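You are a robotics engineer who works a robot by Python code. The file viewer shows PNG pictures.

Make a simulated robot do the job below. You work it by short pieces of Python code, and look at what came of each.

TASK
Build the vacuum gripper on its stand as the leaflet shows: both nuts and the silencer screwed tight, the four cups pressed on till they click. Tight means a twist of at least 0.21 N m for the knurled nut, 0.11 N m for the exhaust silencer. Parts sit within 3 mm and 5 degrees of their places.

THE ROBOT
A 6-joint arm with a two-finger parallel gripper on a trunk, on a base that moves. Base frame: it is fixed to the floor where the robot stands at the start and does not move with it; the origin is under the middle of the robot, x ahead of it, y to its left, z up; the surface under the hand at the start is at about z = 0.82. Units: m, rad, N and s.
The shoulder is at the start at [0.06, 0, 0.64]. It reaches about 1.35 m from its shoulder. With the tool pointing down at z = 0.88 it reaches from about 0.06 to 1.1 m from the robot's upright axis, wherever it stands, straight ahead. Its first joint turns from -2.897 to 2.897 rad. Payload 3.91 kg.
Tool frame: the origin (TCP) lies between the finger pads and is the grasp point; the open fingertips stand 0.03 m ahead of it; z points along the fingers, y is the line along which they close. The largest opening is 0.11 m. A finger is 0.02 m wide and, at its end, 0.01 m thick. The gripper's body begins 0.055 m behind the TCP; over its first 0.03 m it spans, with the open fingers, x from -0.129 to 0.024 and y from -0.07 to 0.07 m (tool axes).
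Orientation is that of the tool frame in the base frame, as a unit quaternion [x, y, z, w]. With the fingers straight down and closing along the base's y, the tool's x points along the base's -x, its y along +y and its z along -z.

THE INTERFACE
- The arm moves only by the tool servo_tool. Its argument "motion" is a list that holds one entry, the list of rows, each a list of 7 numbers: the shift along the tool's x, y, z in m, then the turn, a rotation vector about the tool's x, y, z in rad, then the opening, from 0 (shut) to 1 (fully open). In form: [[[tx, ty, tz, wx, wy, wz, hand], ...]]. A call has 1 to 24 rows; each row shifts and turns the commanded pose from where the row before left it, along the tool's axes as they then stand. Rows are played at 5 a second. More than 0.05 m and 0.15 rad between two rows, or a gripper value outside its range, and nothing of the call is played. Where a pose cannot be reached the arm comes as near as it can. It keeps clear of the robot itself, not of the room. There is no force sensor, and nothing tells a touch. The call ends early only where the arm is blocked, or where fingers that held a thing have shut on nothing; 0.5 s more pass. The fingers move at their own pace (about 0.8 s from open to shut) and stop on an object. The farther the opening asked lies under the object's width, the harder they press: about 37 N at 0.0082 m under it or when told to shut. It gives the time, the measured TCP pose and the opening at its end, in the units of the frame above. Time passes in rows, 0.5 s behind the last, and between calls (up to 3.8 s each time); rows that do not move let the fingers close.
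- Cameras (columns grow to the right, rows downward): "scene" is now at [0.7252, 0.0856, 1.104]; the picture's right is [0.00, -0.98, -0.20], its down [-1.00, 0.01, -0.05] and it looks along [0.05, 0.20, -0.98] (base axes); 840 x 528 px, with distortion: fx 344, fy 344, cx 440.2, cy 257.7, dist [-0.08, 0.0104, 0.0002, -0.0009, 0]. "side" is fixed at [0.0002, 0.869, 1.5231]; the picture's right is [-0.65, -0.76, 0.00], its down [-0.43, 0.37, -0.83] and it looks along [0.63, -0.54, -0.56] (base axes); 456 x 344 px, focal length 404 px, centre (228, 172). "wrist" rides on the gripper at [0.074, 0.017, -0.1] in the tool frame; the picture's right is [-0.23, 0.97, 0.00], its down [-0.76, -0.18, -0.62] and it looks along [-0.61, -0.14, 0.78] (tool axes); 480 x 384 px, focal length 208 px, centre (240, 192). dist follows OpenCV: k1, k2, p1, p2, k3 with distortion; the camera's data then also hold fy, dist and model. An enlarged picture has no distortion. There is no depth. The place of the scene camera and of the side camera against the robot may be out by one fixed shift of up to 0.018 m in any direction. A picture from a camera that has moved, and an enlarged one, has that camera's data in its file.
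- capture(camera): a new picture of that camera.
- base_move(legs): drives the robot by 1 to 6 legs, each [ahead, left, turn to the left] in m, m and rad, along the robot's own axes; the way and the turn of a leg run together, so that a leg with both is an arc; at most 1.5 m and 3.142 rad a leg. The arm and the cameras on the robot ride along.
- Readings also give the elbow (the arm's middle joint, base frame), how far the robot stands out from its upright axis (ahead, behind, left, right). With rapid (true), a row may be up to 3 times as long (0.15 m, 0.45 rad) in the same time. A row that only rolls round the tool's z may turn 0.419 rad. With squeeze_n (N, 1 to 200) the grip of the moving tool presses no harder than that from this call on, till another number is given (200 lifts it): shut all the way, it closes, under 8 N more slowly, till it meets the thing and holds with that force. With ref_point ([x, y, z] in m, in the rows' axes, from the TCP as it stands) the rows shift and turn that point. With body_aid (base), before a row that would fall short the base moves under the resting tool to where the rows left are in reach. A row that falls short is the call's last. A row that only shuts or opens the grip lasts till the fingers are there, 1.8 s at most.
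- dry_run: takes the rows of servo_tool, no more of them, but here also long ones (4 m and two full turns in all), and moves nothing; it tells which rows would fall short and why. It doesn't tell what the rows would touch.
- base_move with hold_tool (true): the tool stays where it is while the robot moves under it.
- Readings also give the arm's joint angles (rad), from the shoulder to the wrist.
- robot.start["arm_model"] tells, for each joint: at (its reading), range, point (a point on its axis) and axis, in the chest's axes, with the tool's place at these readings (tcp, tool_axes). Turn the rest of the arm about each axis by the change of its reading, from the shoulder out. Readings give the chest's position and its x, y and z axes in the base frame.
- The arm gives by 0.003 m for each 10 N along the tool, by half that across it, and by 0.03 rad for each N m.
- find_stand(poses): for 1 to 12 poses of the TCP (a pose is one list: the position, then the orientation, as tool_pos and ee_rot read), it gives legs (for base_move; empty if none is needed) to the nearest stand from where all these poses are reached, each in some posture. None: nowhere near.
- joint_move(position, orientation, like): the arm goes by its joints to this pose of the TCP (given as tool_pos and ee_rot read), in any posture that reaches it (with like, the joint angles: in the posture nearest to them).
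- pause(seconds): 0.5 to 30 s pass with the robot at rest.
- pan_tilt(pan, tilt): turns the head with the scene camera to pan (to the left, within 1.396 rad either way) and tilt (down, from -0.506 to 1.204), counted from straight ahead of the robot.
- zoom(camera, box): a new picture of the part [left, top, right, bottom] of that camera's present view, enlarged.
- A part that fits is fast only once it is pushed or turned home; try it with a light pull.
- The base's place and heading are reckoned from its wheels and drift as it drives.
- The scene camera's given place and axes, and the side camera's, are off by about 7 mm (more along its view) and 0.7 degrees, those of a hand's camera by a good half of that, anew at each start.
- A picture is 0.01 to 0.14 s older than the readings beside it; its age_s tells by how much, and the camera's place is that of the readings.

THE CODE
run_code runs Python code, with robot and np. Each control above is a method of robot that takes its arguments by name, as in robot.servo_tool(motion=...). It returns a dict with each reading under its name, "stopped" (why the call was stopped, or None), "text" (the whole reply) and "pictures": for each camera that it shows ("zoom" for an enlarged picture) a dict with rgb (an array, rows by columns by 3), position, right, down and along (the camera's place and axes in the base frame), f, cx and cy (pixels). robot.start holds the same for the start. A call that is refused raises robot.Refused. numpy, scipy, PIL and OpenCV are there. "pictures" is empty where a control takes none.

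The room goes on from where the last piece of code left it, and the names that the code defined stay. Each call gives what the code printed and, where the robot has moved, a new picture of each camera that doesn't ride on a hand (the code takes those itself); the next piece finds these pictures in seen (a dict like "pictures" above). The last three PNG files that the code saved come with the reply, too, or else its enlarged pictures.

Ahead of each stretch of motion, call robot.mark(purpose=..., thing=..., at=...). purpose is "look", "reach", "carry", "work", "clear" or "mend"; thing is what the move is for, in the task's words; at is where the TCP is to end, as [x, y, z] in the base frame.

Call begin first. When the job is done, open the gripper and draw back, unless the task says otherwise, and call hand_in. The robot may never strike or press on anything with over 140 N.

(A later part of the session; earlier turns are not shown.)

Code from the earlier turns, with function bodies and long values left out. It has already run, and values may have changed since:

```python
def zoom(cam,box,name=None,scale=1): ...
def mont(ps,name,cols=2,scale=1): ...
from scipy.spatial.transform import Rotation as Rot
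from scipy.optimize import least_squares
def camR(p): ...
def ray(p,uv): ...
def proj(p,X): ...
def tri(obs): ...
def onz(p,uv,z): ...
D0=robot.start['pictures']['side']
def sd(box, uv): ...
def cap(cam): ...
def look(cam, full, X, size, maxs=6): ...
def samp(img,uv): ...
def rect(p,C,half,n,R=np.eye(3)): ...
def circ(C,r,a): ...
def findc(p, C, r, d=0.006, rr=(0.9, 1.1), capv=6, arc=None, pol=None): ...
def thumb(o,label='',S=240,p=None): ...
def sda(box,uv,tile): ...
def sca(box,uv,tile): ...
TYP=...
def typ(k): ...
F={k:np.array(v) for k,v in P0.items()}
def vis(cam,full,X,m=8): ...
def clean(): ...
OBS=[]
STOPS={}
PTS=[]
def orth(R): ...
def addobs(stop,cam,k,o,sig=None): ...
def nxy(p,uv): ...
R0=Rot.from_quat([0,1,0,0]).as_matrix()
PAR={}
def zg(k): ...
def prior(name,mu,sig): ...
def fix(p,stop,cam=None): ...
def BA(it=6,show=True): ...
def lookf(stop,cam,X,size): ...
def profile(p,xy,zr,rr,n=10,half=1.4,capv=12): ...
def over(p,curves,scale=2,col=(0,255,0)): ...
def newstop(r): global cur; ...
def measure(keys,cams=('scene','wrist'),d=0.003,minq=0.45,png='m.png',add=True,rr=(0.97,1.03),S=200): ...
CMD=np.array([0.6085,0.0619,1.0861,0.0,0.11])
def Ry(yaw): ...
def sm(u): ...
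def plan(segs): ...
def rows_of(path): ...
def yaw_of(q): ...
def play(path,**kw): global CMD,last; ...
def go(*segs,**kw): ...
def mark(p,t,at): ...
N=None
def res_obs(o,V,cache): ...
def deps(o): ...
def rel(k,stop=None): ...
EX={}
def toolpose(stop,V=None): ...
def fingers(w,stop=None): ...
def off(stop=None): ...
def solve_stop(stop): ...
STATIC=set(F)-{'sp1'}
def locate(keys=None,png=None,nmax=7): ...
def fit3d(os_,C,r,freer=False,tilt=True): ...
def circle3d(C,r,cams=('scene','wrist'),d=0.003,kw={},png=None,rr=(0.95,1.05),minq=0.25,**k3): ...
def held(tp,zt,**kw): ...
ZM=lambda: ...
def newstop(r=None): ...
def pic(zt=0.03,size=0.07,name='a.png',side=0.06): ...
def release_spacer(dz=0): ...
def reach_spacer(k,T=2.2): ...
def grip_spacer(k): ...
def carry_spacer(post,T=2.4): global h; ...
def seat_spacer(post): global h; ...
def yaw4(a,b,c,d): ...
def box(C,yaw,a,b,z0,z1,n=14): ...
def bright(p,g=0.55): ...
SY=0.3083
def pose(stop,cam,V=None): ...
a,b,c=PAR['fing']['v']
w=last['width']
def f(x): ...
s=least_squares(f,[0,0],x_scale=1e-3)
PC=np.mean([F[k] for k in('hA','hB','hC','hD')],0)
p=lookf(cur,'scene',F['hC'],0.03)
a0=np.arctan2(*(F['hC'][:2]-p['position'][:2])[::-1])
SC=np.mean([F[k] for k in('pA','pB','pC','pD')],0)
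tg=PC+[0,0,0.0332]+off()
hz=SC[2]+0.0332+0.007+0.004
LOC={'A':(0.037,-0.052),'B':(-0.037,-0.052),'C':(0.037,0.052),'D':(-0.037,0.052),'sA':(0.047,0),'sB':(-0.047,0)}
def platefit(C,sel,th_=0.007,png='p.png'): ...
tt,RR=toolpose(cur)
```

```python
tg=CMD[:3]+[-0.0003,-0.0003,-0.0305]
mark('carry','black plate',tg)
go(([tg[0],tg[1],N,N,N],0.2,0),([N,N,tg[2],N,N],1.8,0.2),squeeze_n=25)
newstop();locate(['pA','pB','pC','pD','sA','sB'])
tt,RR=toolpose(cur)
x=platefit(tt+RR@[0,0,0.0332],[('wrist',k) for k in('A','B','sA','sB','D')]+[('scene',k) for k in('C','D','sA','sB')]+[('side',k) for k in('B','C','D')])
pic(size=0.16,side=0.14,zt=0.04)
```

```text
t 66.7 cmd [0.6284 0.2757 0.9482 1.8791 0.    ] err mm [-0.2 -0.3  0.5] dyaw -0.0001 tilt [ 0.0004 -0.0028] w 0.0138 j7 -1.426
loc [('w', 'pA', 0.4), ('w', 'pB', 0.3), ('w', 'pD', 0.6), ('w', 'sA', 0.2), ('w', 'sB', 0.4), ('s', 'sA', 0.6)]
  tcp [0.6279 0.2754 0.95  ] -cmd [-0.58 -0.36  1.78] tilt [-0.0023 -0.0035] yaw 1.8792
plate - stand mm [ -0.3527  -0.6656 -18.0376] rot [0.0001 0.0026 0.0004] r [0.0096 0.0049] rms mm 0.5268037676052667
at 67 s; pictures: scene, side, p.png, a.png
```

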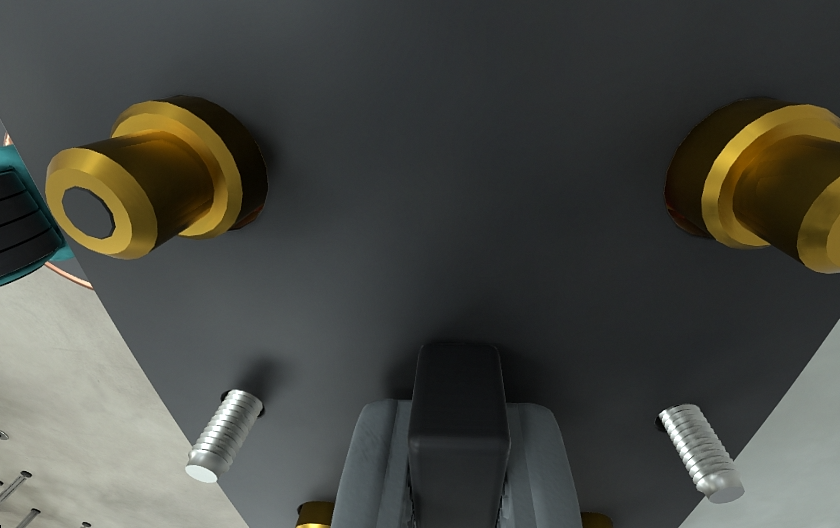

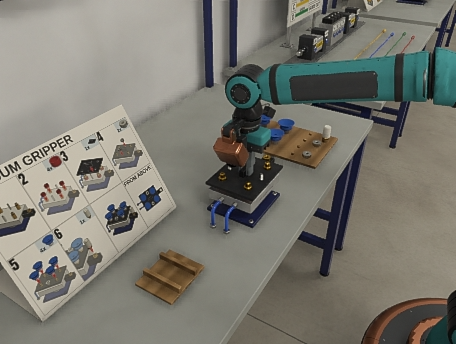

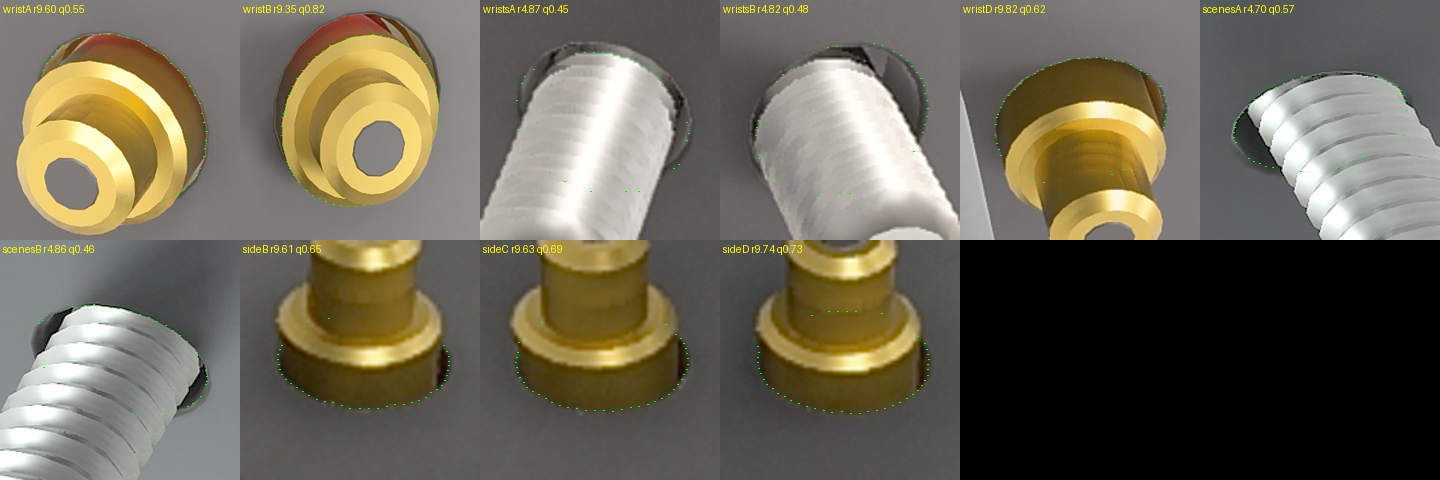

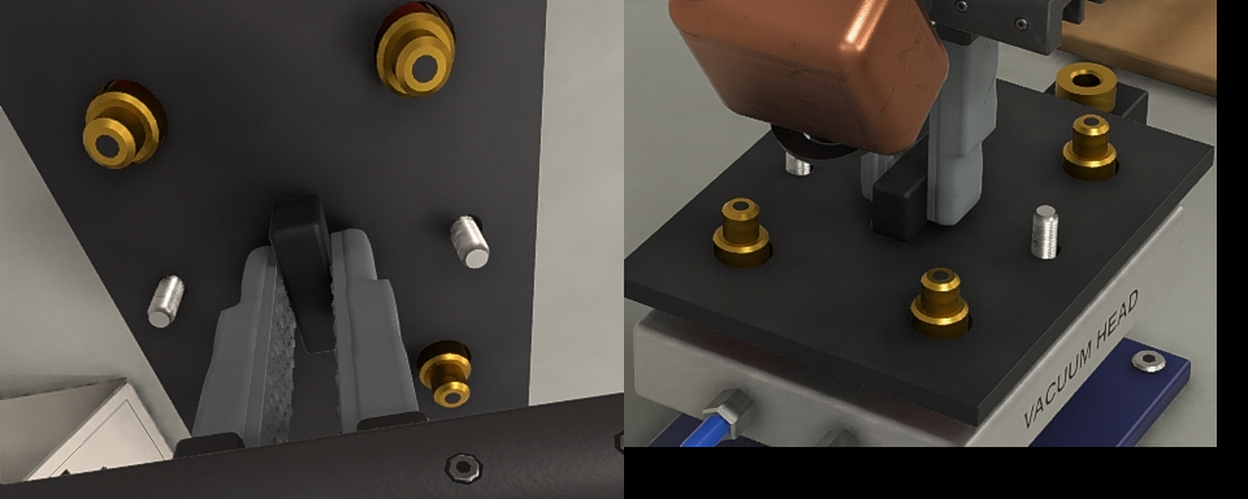

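```python
mark('clear','black plate',[CMD[0],CMD[1],0.982])
go(([N,N,CMD[2]-0.001,N,N],0.2,0),([N,N,N,N,0.026],0.2,0),([N]*5,0.4,0),([N,N,0.982,N,0.032],0.6,0))
OFF=np.array([0.0005,0.0,-0.0005])
tg=F['n1']+[0,0,0.0215]+OFF
mark('reach','knurled nut',tg)
path=plan([([tg[0],tg[1],N,2.75,0.040],2.4,0),([N,N,0.905,N,N],0.8,0.6),([N,N,tg[2],N,N],0.8,0.3)])
d=robot.dry_run(motion=[rows_of(path)]);print(d['text']);assert 'every row' in d['text']
play(path)
newstop();locate(['n1','n2','sil','c1']);print(rel('n1')*1e3);pic()
x=platefit(SC-[0,0,0.019],[('side',k) for k in('A','B','C','D')])
```

```text
t 68.7 cmd [0.6284 0.2757 0.982  1.8791 0.032 ] err mm [-0.2  0.4  0.1] dyaw -0.0001 tilt [ 0.006  -0.0019] w 0.032 j7 -1.426
every row is in reach
t 73.1 cmd [ 0.6594 -0.0197  0.8654  2.75    0.04  ] err mm [-0.6 -0.5  1.2] dyaw -0.0009 tilt [0.0043 0.0012] w 0.0385 j7 -2.784
loc [('w', 'n1', 0.2), ('w', 'n2', 0.3), ('s', 'n1', 0.3)]
  tcp [ 0.6596 -0.0214  0.8668] -cmd [ 0.11 -1.74  1.38] tilt [0.0009 0.0029] yaw 2.7475
[-1.2261 -1.307  22.3891]
plate - stand mm [ -0.1408  -0.75   -18.2469] rot [-0.0002  0.0003  0.0006] r [0.0096 0.0048] rms mm 0.18295149750687706
at 73 s; pictures: scene, side, a.png, p.png
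```

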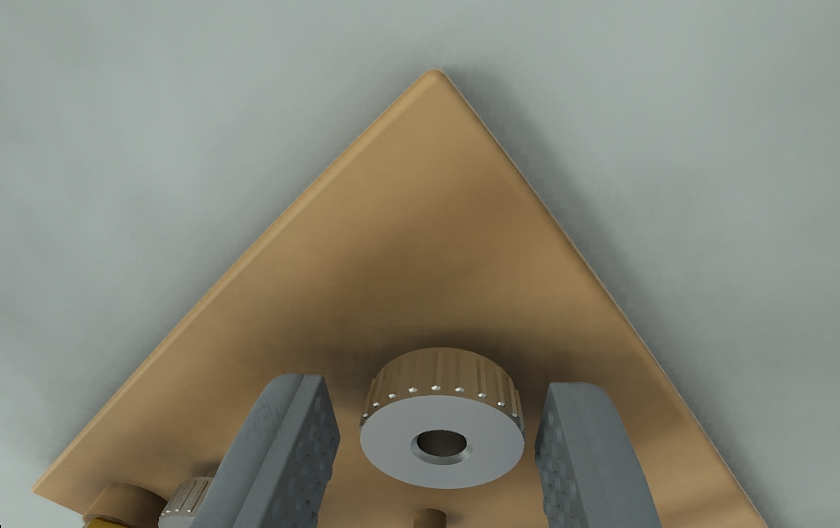

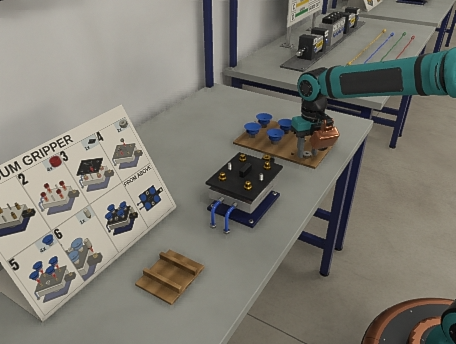

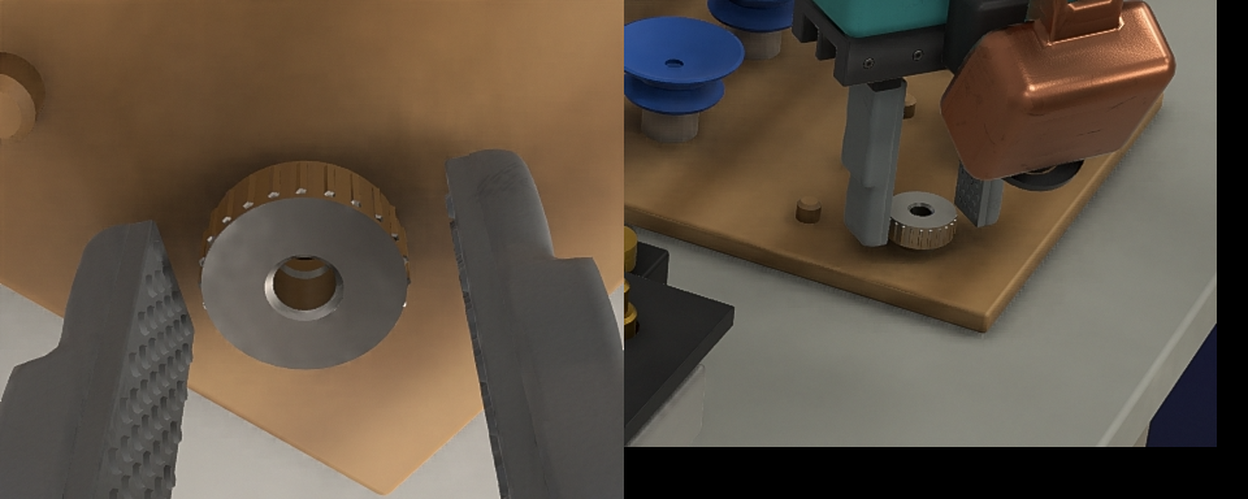

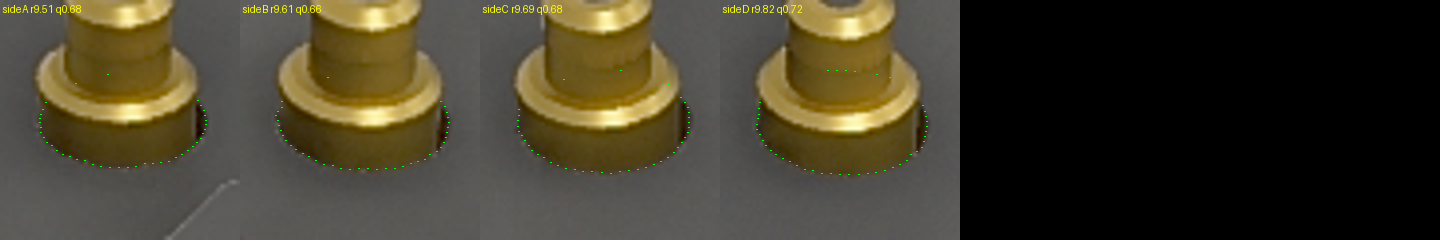

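```python
ZP=x[2]
tg=F['n1']+[0,0,0.0208]+off();STATIC.discard('n1')
go(([tg[0],tg[1],tg[2],N,0.035],0.2,0),([N]*5,0.2,0),([N,N,N,N,0.0],0.2,0),squeeze_n=15)
assert 0.025<last['width']<0.03
hz=F['sA'][2]+0.036+0.004;tg=F['sA']+OFF
mark('carry','knurled nut',[tg[0],tg[1],hz-0.008])
go(([N,N,hz+0.015,N,N],1.0,0),([tg[0],tg[1],N,3.27,N],2.4,0.6),([N,N,hz,N,N],0.6,0.3))
newstop();locate(['pA','pB','pC','pD','sA','sB','port']);h=held('n',0.021);print('to stud',(F['sA']-h[:3])*1e3);pic()
```

```text
t 74.2 cmd [ 0.6588 -0.0179  0.8638  2.75    0.    ] err mm [-1.6 -1.6  1.7] dyaw -0.0008 tilt [0.0024 0.0016] w 0.0271 j7 -2.782
t 78.5 cmd [0.6732 0.2903 0.9723 3.27   0.    ] err mm [ 0.2 -2.3  1.3] dyaw -0.0003 tilt [ 0.0001 -0.002 ] w 0.0271 j7 -2.827
loc [('w', 'pA', 1.6), ('w', 'pB', 0.5), ('w', 'pC', 1.4), ('w', 'port', 0.9), ('s', 'pA', 0.5), ('s', 'pC', 0.7), ('s', 'port', 0.9)]
  tcp [0.6738 0.289  0.9729] -cmd [ 0.54 -1.25  0.56] tilt [-0.0046 -0.0049] yaw -3.0142
held [0.674  0.2889 0.9527] in tool [ 0.29  0.08 20.22] lean [0.0056 0.0038] rms 0.39 [('scene', 0.68), ('wrist', 0.81)]
to stud [ -1.2429   1.391  -20.3444]
at 78 s; pictures: scene, side, a.png
```

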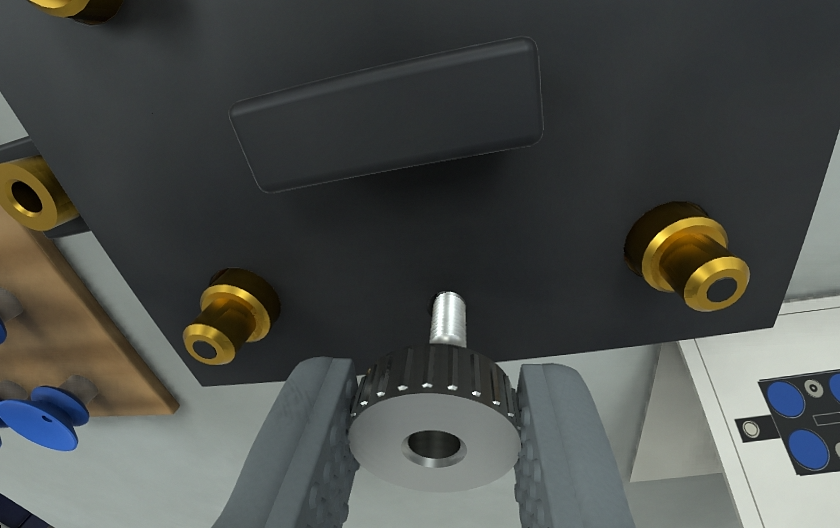

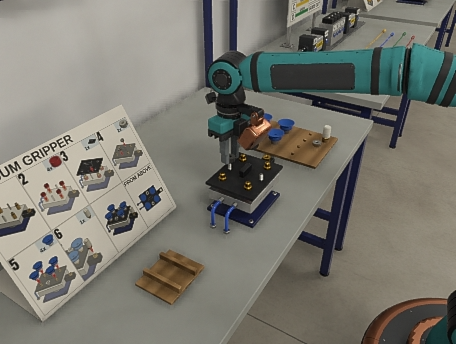

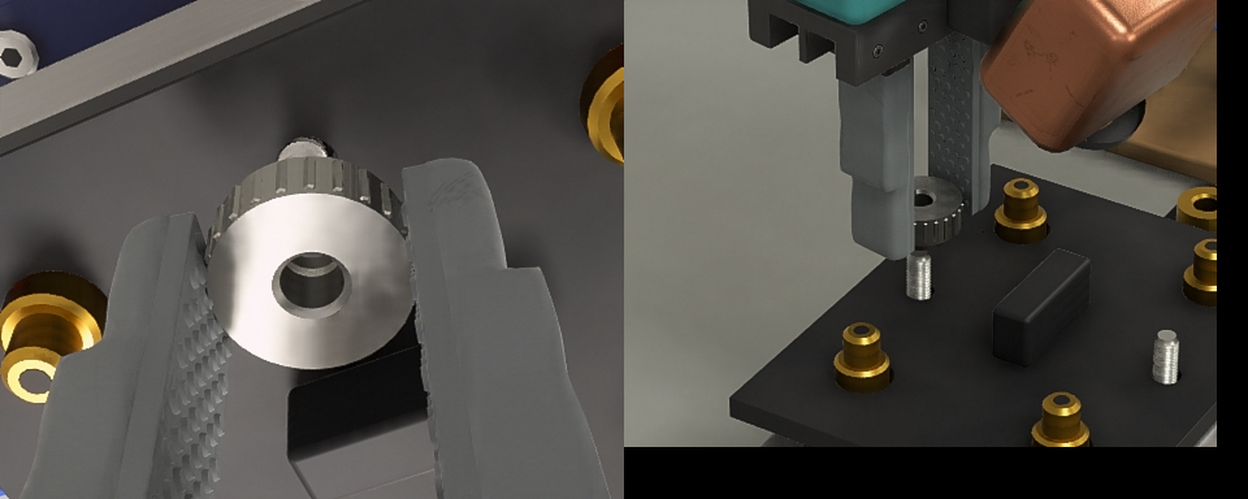

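```python
BA(4,show=False);print(PAR['b_scene']['v'],PAR['m_scene']['v'],PAR['m_wrist']['v'],PAR['v%d'%cur]['v'])
print([(o['cam'][0],o['k'],round(float(o['rms']),1)) for o in OBS if o['stop']==cur])
h=held('n',0.0203);print('to stud',(F['sA']-h[:3])*1e3)
SC=np.mean([F[k] for k in('pA','pB','pC','pD')],0);ZP=SC[2]-0.0183
for s in range(2,cur+1): print(s,STOPS[s]['cmd'],(-off(s)*1e3).round(2),toolpose(s)[1][:2,2])
mont([lookf(cur,'side',F['n1'],0.03),lookf(cur,'side',F['sA']+[0,0,0.01],0.03)],'a.png',scale=2);clean()
```

```text
median rms 0.18 bad []
[ 0.0018  0.0083 -0.012 ] [-0.0002  0.0003  0.0004  0.0007  0.0009 -0.0034] [-0.0007  0.0003  0.0004  0.0013  0.0037 -0.0024] [ 0.      0.      0.     -0.      0.0001 -0.0001]
[('w', 'pA', 0.2), ('w', 'pB', 0.2), ('w', 'pC', 0.4), ('w', 'port', 0.2), ('s', 'pA', 0.5), ('s', 'pC', 0.4), ('s', 'port', 0.1)]
held [0.6737 0.2888 0.9527] in tool [ 0.39  0.04 20.13] lean [0.0044 0.0058] rms 0.22 [('scene', 0.86), ('wrist', 0.79)]
to stud [ -0.9744   1.3831 -20.4804]
2 [0.6984 0.0002 0.894  0.     0.038 ] [-1.42  0.45  0.84] [-0.0034  0.0025]
3 [ 0.7016 -0.0003  0.862   0.      0.    ] [-1.6   0.99  1.24] [0.0007 0.0026]
4 [0.6474 0.3363 0.9748 0.     0.    ] [-1.57  1.07  1.1 ] [-0.0026 -0.0003]
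5 [0.6483 0.3356 0.9262 0.     0.    ] [-1.06  0.97  1.99] [-0.0031 -0.0005]
6 [ 0.7159 -0.0499  0.861   0.      0.038 ] [-1.01 -1.07  0.42] [-0.0036  0.0003]
7 [0.5784 0.3134 0.9728 0.     0.    ] [-1.11 -0.08 -0.06] [-0.0044 -0.0008]
8 [0.5785 0.3143 0.9266 0.     0.    ] [-0.57 -0.62  1.46] [-0.0042  0.0012]
9 [ 0.7495 -0.0876  0.8615  0.      0.038 ] [-0.46  0.15  0.43] [-0.0003 -0.0024]
10 [0.6801 0.2377 0.9728 0.     0.    ] [-0.84 -0.26  1.67] [-0.0022 -0.0022]
11 [0.6805 0.2379 0.9254 0.     0.    ] [-0.04  0.22  2.11] [-0.004  -0.0037]
12 [ 0.7463 -0.1428  0.8615  0.      0.038 ] [-0.45 -1.22 -0.77] [-0.0032 -0.0014]
13 [0.6092 0.2152 0.9728 0.     0.    ] [0.83 0.8  0.28] [ 0.0025 -0.0015]
14 [0.6071 0.2144 0.9256 0.     0.    ] [0.82 0.37 2.35] [-0.0016 -0.0004]
15 [0.544  0.5742 0.8847 1.8791 0.032 ] [-1.78 -0.68 -0.35] [ 0.0007 -0.0036]
16 [0.6287 0.276  0.9787 1.8791 0.    ] [-0.5   0.41  0.18] [ 0.0001 -0.003 ]
17 [0.6284 0.2757 0.9482 1.8791 0.    ] [-0.68 -0.41  1.78] [-0.0031 -0.0037]
18 [ 0.6594 -0.0197  0.8654  2.75    0.04  ] [-0.13 -1.71  1.22] [0.004  0.0016]
19 [0.6732 0.2903 0.9723 3.27   0.    ] [ 0.08 -1.4   0.55] [-0.002  -0.0036]
at 78 s; pictures: a.png
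```

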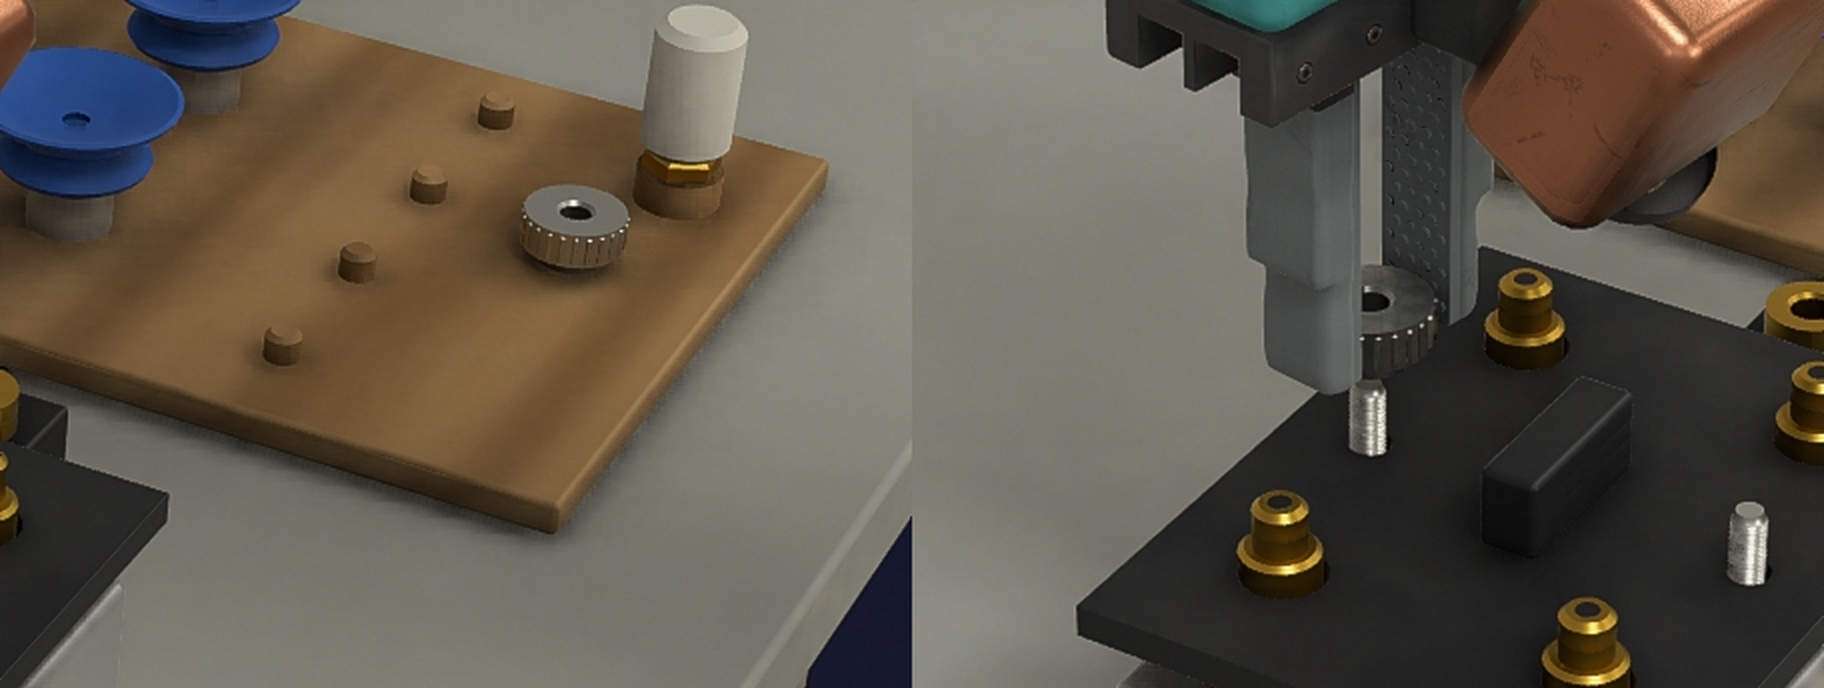

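```python
KS=['pA','pB','pC','pD','port']
def nutstate(st,zt=0.0203):
    global h
    newstop();locate(KS+[k for k in('sA','sB') if k in STATIC]);h=held('n',zt)
    print('   off stud',((h[:2]-F[st][:2])*1e3).round(2),'gap to plate mm %.2f'%((h[2]-0.015-ZP)*1e3))
STATIC.discard('sA')
tg=CMD[:3]+np.r_[(F['sA']-h[:3])[:2],-0.0108]
mark('carry','knurled nut',tg)
go(([tg[0],tg[1],N,N,N],0.4,0),([N,N,tg[2],N,N],1.0,0.3))
nutstate('sA');pic()
```

```text
t 79.9 cmd [0.6723 0.2917 0.9615 3.27   0.    ] err mm [-1.4 -1.6  1.2] dyaw -0.0003 tilt [ 0.0003 -0.004 ] w 0.0271 j7 -2.82
loc [('w', 'pA', 0.2), ('w', 'pB', 0.2), ('w', 'pC', 0.3), ('w', 'port', 0.2), ('s', 'pA', 0.7), ('s', 'pC', 0.4)]
  tcp [0.6716 0.2907 0.963 ] -cmd [-0.63 -0.97  1.46] tilt [ 0.0002 -0.0042] yaw -3.0142
held [0.672  0.2906 0.9429] in tool [ 0.37  0.05 20.1 ] lean [-0.0087  0.0043] rms 0.14 [('scene', 0.5), ('wrist', 0.8)]
   off stud [-0.68  0.4 ] gap to plate mm 11.72
at 80 s; pictures: scene, side, a.png
```

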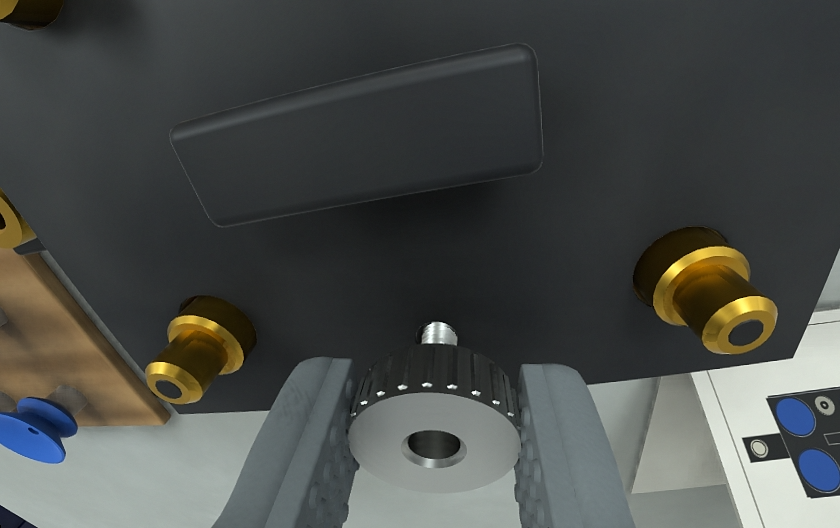

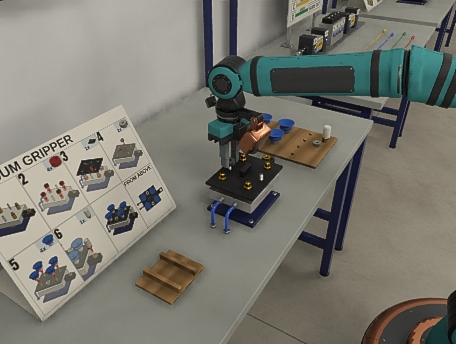

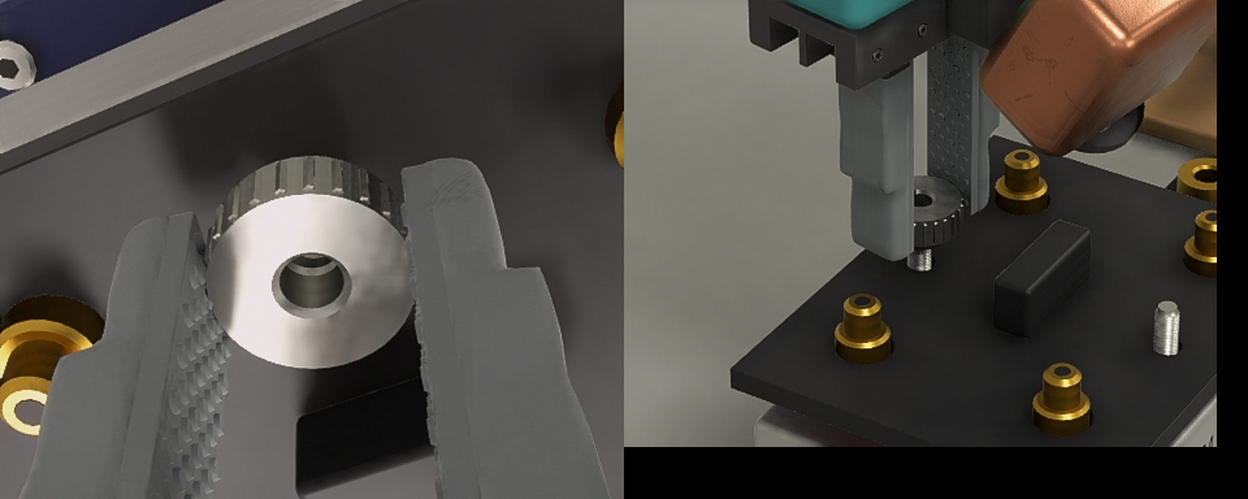

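```python
tg=CMD[:3]+np.r_[(F['sA']-h[:3])[:2]*0.8,-0.004]
mark('carry','knurled nut',tg)
go(([tg[0],tg[1],N,N,N],0.2,0),([N,N,tg[2],N,N],0.8,0.2))
nutstate('sA');pic()
```

```text
t 81.0 cmd [0.6728 0.2913 0.9575 3.27   0.    ] err mm [-0.7 -0.7  0.1] dyaw -0.0003 tilt [ 0.0003 -0.004 ] w 0.0271 j7 -2.822
loc [('w', 'pA', 0.2), ('w', 'pC', 0.3), ('w', 'port', 0.2), ('s', 'pA', 0.8), ('s', 'pC', 0.7)]
  tcp [0.6722 0.2906 0.9578] -cmd [-0.63 -0.77  0.34] tilt [-0.0011 -0.0063] yaw -3.0144
held [0.6725 0.2904 0.9377] in tool [ 0.36  0.05 20.13] lean [-0.008   0.0071] rms 0.19 [('scene', 0.51), ('wrist', 0.79)]
   off stud [-0.17  0.24] gap to plate mm 6.57
at 81 s; pictures: scene, side, a.png
```

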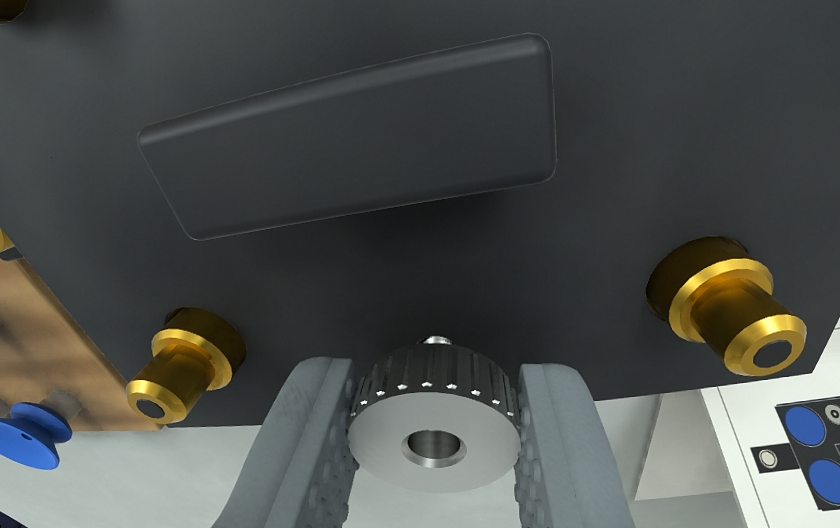

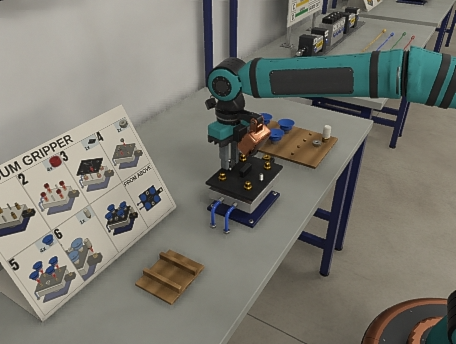

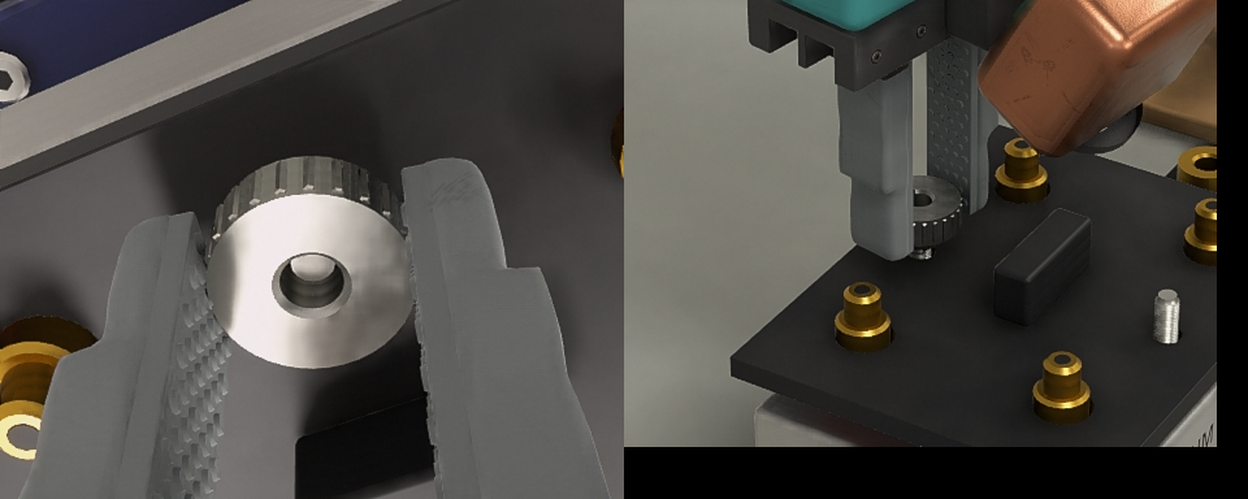

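```python
tg=CMD[:3]+[0.0001,-0.0001,-0.006]
mark('carry','knurled nut',tg)
go(([*tg,N,N],0.8,0))
nutstate('sA');pic()
```

```text
t 82.1 cmd [0.6729 0.2912 0.9515 3.27   0.    ] err mm [-0.6 -0.7  4.5] dyaw -0.0003 tilt [-0.0017 -0.0041] w 0.0275 j7 -2.822
loc [('w', 'pA', 0.2), ('w', 'pC', 0.3), ('w', 'port', 0.2), ('s', 'pA', 0.8), ('s', 'pC', 0.8)]
  tcp [0.6724 0.2904 0.9556] -cmd [-0.47 -0.86  4.09] tilt [-0.0015 -0.0052] yaw -3.0149
held [0.6727 0.2902 0.936 ] in tool [ 0.29  0.09 19.57] lean [0.0016 0.001 ] rms 0.18 [('scene', 0.95), ('wrist', 0.86)]
   off stud [0.01 0.03] gap to plate mm 4.88
at 82 s; pictures: scene, side, a.png
```

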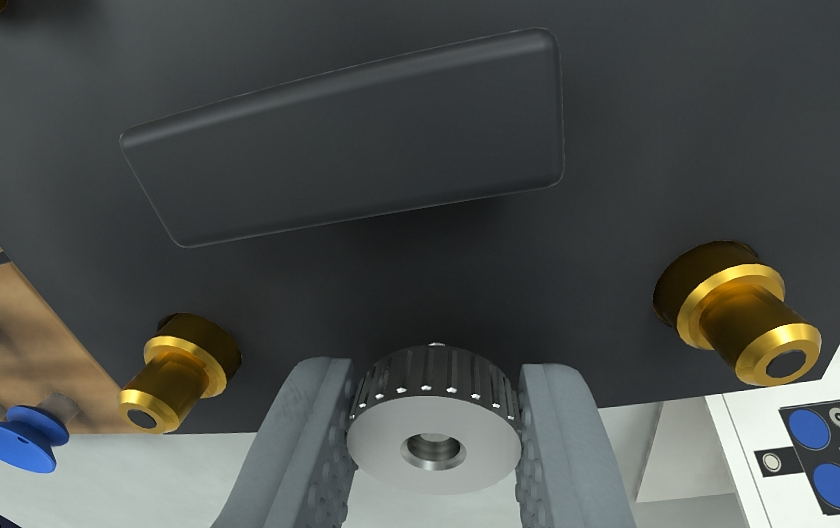

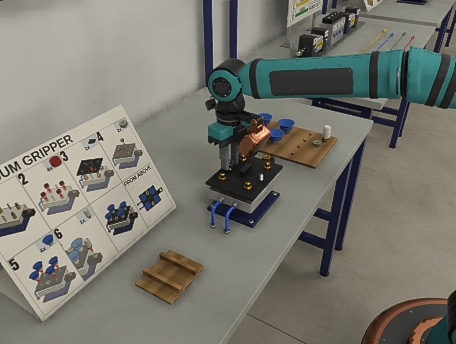

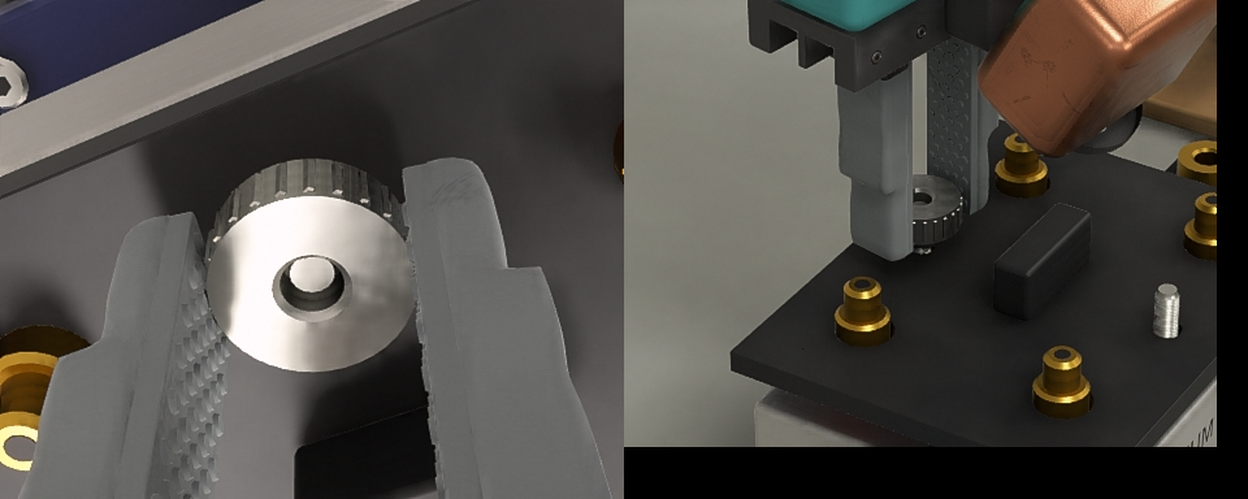

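```python
def roll_path(yaw1,dz=0,w=None,vmax=0.40,start=None):
    c=(CMD if start is None else start).copy();d=yaw1-c[3];n=1
    while True:
        v=np.minimum(np.minimum(np.arange(1,n+1),np.arange(n,0,-1))*0.15,vmax)
        if v.sum()>=abs(d): break
        n+=1
    u=np.cumsum(v)/v.sum();P=np.tile(c,(n,1));P[:,3]+=u*d;P[:,2]+=u*dz
    if w is not None: P[:,4]=w
    return P
path=roll_path(-2.40)
d=robot.dry_run(motion=[rows_of(path)]);print(d['text']);assert 'every row' in d['text']
mark('work','knurled nut',CMD)
play(path)
nutstate('sA',0.0196);pic()
```

```text
every row is in reach
t 85.8 cmd [ 0.6729  0.2912  0.9515 -2.4     0.    ] err mm [ 0.  -0.2  1.1] dyaw 0.0057 tilt [ 0.0003 -0.0063] w 0.0266 j7 2.841
loc [('w', 'pA', 0.3), ('w', 'pC', 0.5), ('w', 'pD', 0.2), ('w', 'port', 0.3), ('s', 'pA', 0.7), ('s', 'pC', 0.3)]
  tcp [0.6725 0.2902 0.9522] -cmd [-0.41 -0.99  0.66] tilt [-0.0001 -0.0041] yaw -2.3917
held [0.6726 0.2902 0.9349] in tool [ 0.11  0.11 17.31] lean [0.0122 0.0004] rms 0.90 [('scene', 0.35), ('wrist', 0.77)]
   off stud [-0.05 -0.03] gap to plate mm 3.71
at 86 s; pictures: scene, side, a.png
```

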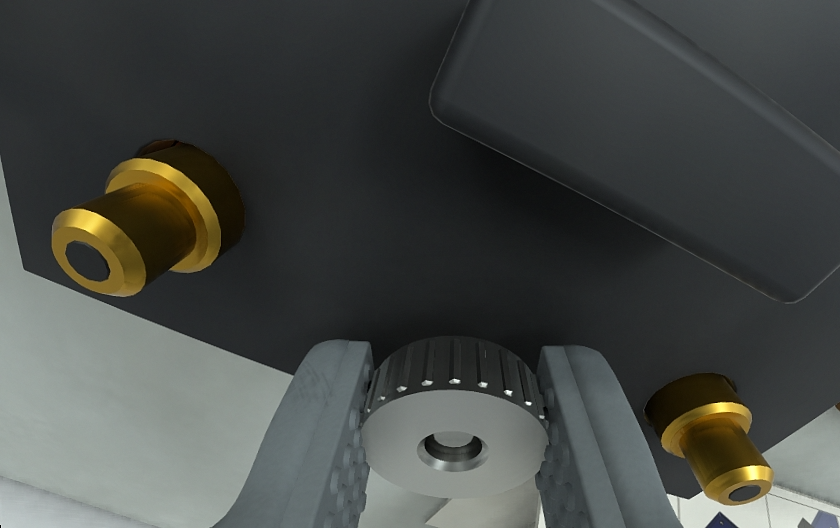

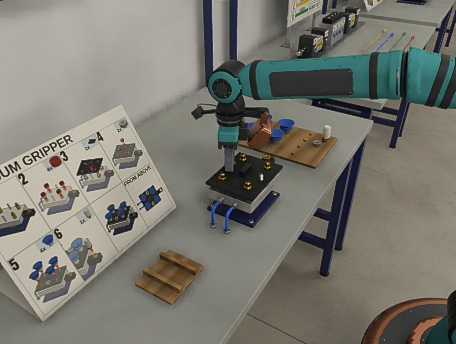

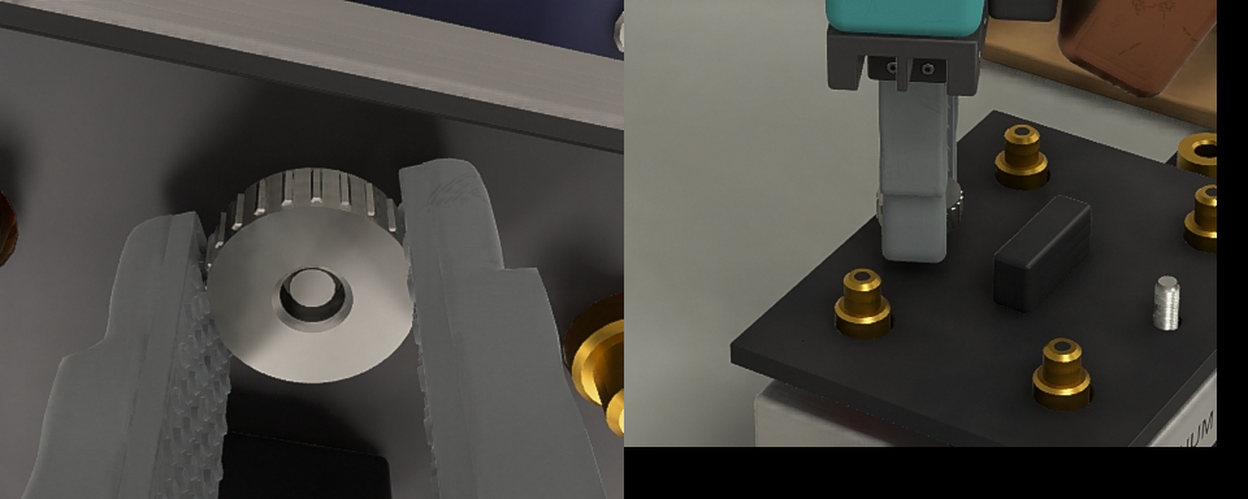

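```python
def nutz(st,z0,r=0.01401,cams=('scene','wrist'),png=None):
    zs=[];th=[]
    for cam in cams:
        z=z0;p=lookf(cur,cam,np.r_[F[st][:2],z],2*r+0.01)
        for it in range(2):
            o=findc(p,np.r_[F[st][:2],z],r,d=0.003 if it==0 else 0.0006,rr=(0.95,1.05) if it==0 else (0.99,1.01))
            if o is None: break
            c=p['position'];u=F[st][:2]-c[:2];s=np.linalg.norm(u)**2/((o['C'][:2]-c[:2])@u);z=c[2]+(z-c[2])*s
        if o is not None and o['q']>0.4: zs.append(z);th.append(thumb(o,cam,300))
    clean();return np.array(zs)
def back_and_grip(y0,sq,dz=0,wo=0.038):
    c=CMD.copy();c[4]=wo;P=roll_path(y0,dz,start=c);e=P[-1].copy();e[4]=0
    play(np.vstack([c,P,e]),squeeze_n=sq)
def nutcheck(st,gap):
    newstop();locate(KS);z=nutz(st,ZP+0.015+gap);print('gap mm',(z-ZP-0.015)*1e3,'top in tool',(toolpose(cur)[0][2]-z.mean())*1e3);return z.mean()-ZP-0.015
print((nutz('sA',h[2])-ZP-0.015)*1e3)
mark('work','knurled nut',CMD)
back_and_grip(3.29,15,0.0005)
play(roll_path(-2.42,-0.0011))
g=nutcheck('sA',0.0025);pic()
```

```text
[3.8253 3.8246]
t 90.7 cmd [0.6729 0.2912 0.952  3.29   0.    ] err mm [-1.4 -1.1  1.5] dyaw 0.0018 tilt [-0.0002  0.002 ] w 0.0268 j7 -2.848
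t 94.6 cmd [ 0.6729  0.2912  0.9509 -2.42    0.    ] err mm [-1.2 -0.5  0.3] dyaw -0.0041 tilt [-0.0005 -0.0044] w 0.0268 j7 2.871
loc [('w', 'pA', 0.3), ('w', 'pC', 0.5), ('w', 'pD', 0.2), ('w', 'port', 0.2), ('s', 'pA', 0.7)]
  tcp [0.6721 0.2899 0.9515] -cmd [-0.8  -1.35  0.56] tilt [-0.0009 -0.0055] yaw -2.4177
gap mm [2.6242 2.6427] top in tool 17.69090813618557
at 95 s; pictures: scene, side, a.png
```

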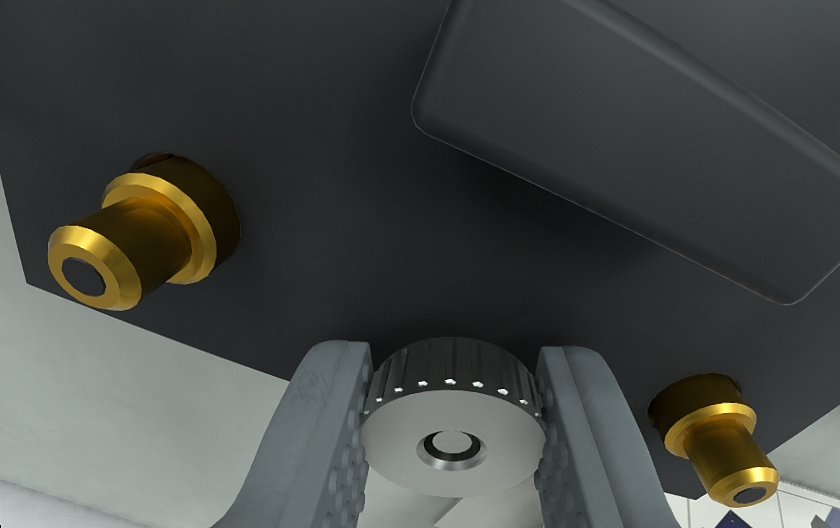

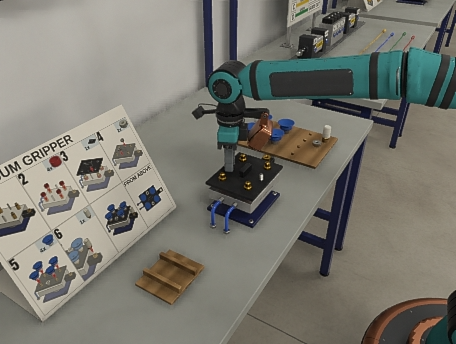

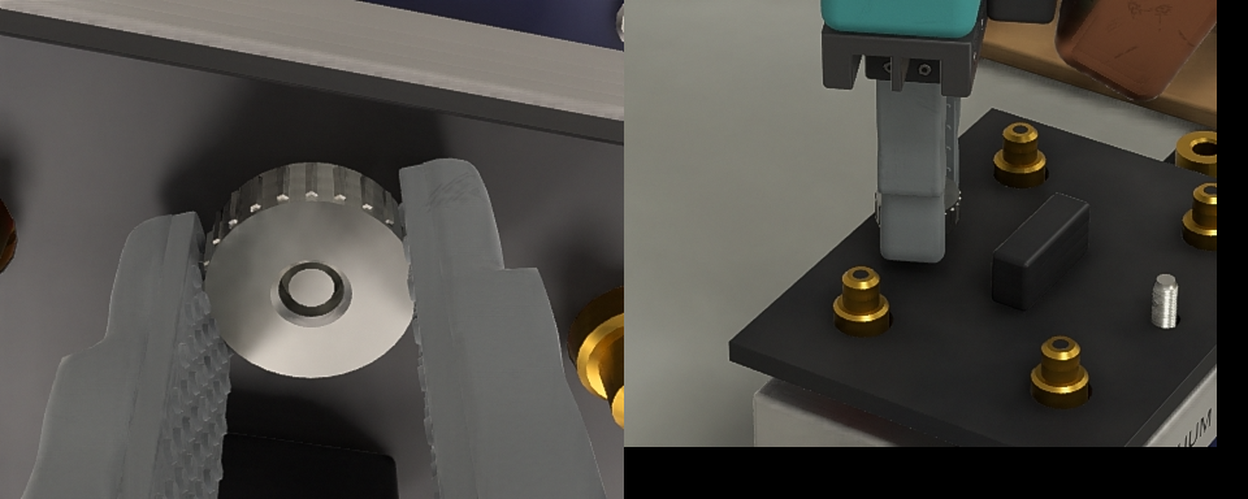

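```python
mark('work','knurled nut',CMD)
back_and_grip(3.29,15,0.0005)
play(roll_path(-2.42,-0.0011))
g=nutcheck('sA',0.0015);pic()
def unwrap(p,st,z,r,a0,half=1.2,zr=(-0.011,0.001),n=(60,480)):
    A=a0+np.linspace(-half,half,n[1]);Z=np.linspace(zr[1],zr[0],n[0]);zz,aa=np.meshgrid(Z,A,indexing='ij')
    X=np.c_[(F[st][0]+r*np.cos(aa)).ravel(),(F[st][1]+r*np.sin(aa)).ravel(),(z+zz).ravel()]
    return samp(p['rgb'],proj(p,X).reshape(*n,2)),A,Z
ims=[]
for cam in('scene','wrist'):
    p=lookf(cur,cam,np.r_[F['sA'][:2],ZP+0.012+g],0.036);a0=np.arctan2(*(p['position'][:2]-F['sA'][:2])[::-1])
    ims.append(unwrap(p,'sA',ZP+0.015+g,0.0143,a0)[0].astype(np.uint8))
mont(ims,'b.png',cols=1,scale=2.5);clean()
```

```text
t 99.9 cmd [0.6729 0.2912 0.9514 3.29   0.    ] err mm [-1.6 -0.1  1.3] dyaw 0.0057 tilt [ 0.0003 -0.004 ] w 0.0266 j7 -2.848
t 103.8 cmd [ 0.6729  0.2912  0.9503 -2.42    0.    ] err mm [ 0.6 -1.  -1.2] dyaw -0.0003 tilt [-0.0023 -0.0052] w 0.027 j7 2.866
loc [('w', 'pA', 0.3), ('w', 'pC', 0.4), ('w', 'pD', 0.2), ('w', 'port', 0.1), ('s', 'pA', 0.8)]
  tcp [0.6725 0.2902 0.9495] -cmd [-0.36 -1.06 -0.8 ] tilt [-0.0022 -0.0037] yaw -2.4128
gap mm [1.4849 1.5251] top in tool 16.85649342210582
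at 104 s; pictures: scene, side, a.png, b.png
```

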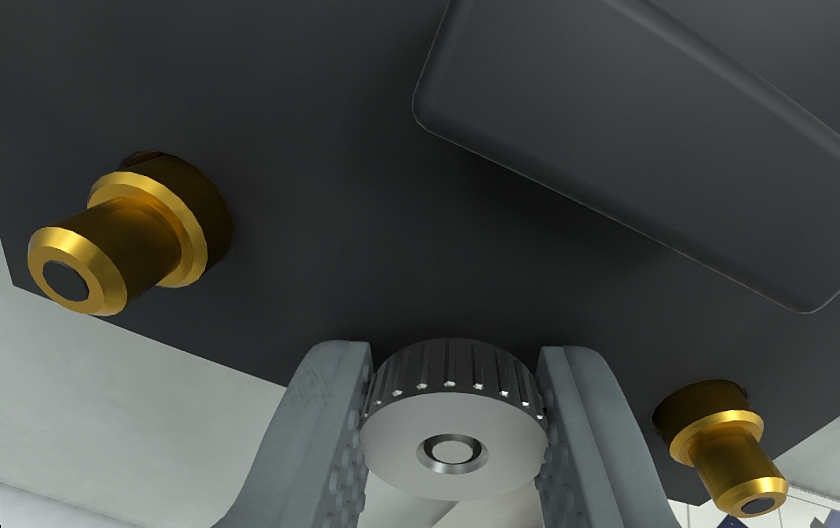

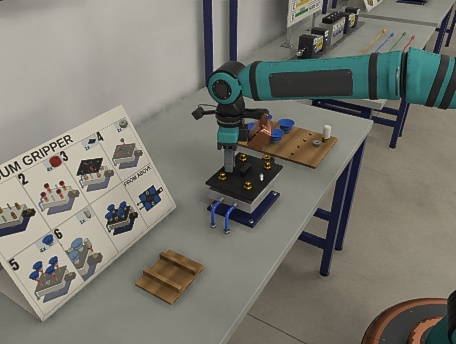

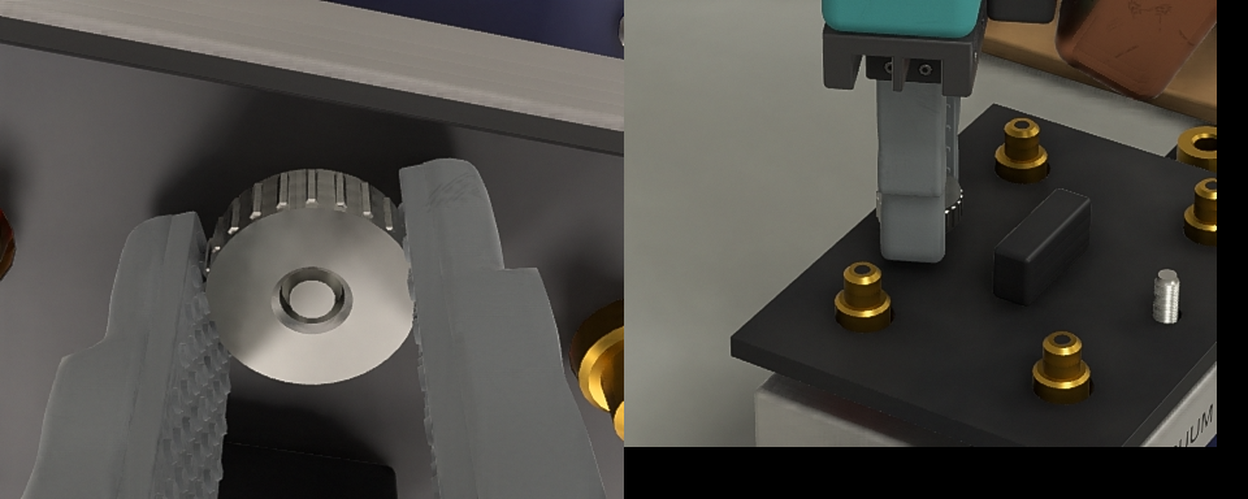

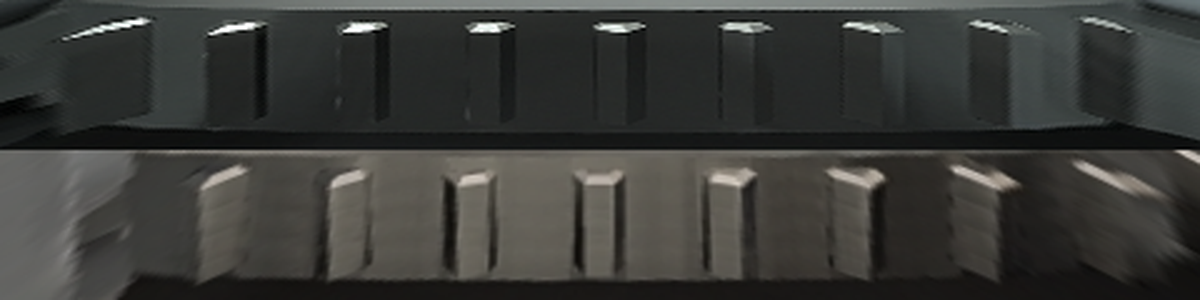

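```python
mark('work','knurled nut',CMD)
back_and_grip(3.29,15,0.0011)
play(roll_path(-2.42,-0.0011))
g=nutcheck('sA',0.0004)
def phase(st,gap):
    out=[]
    for cam in('scene','wrist'):
        p=lookf(cur,cam,np.r_[F[st][:2],ZP+0.012+gap],0.036);a0=np.arctan2(*(p['position'][:2]-F[st][:2])[::-1])
        im,A,Z=unwrap(p,st,ZP+0.015+gap,0.0143,a0,half=0.2618*2,zr=(-0.0018,-0.0004),n=(12,320))
        s=im.mean(2).max(0);s-=s.mean();out.append(np.angle(np.sum(s*np.exp(24j*A)))/24%0.2618)
    clean();return np.array(out)
print('phase',phase('sA',g));pic()
```

```text
t 108.9 cmd [0.6729 0.2912 0.9514 3.29   0.    ] err mm [-0.3 -0.9 -0.7] dyaw -0.0022 tilt [ 0.0001 -0.002 ] w 0.027 j7 -2.845
t 112.8 cmd [ 0.6729  0.2912  0.9503 -2.42    0.    ] err mm [-1.2 -1.   0.4] dyaw 0.0023 tilt [ 0.0007 -0.0019] w 0.0268 j7 2.866
loc [('w', 'pA', 0.4), ('w', 'pC', 0.4), ('w', 'pD', 0.3), ('w', 'port', 0.2), ('s', 'pA', 0.8)]
  tcp [0.6722 0.2899 0.95  ] -cmd [-0.72 -1.3  -0.31] tilt [ 0.0009 -0.0036] yaw -2.4147
gap mm [0.3446 0.3711] top in tool 18.49064862826566
phase [0.2392 0.2428]
at 113 s; pictures: scene, side, a.png
```

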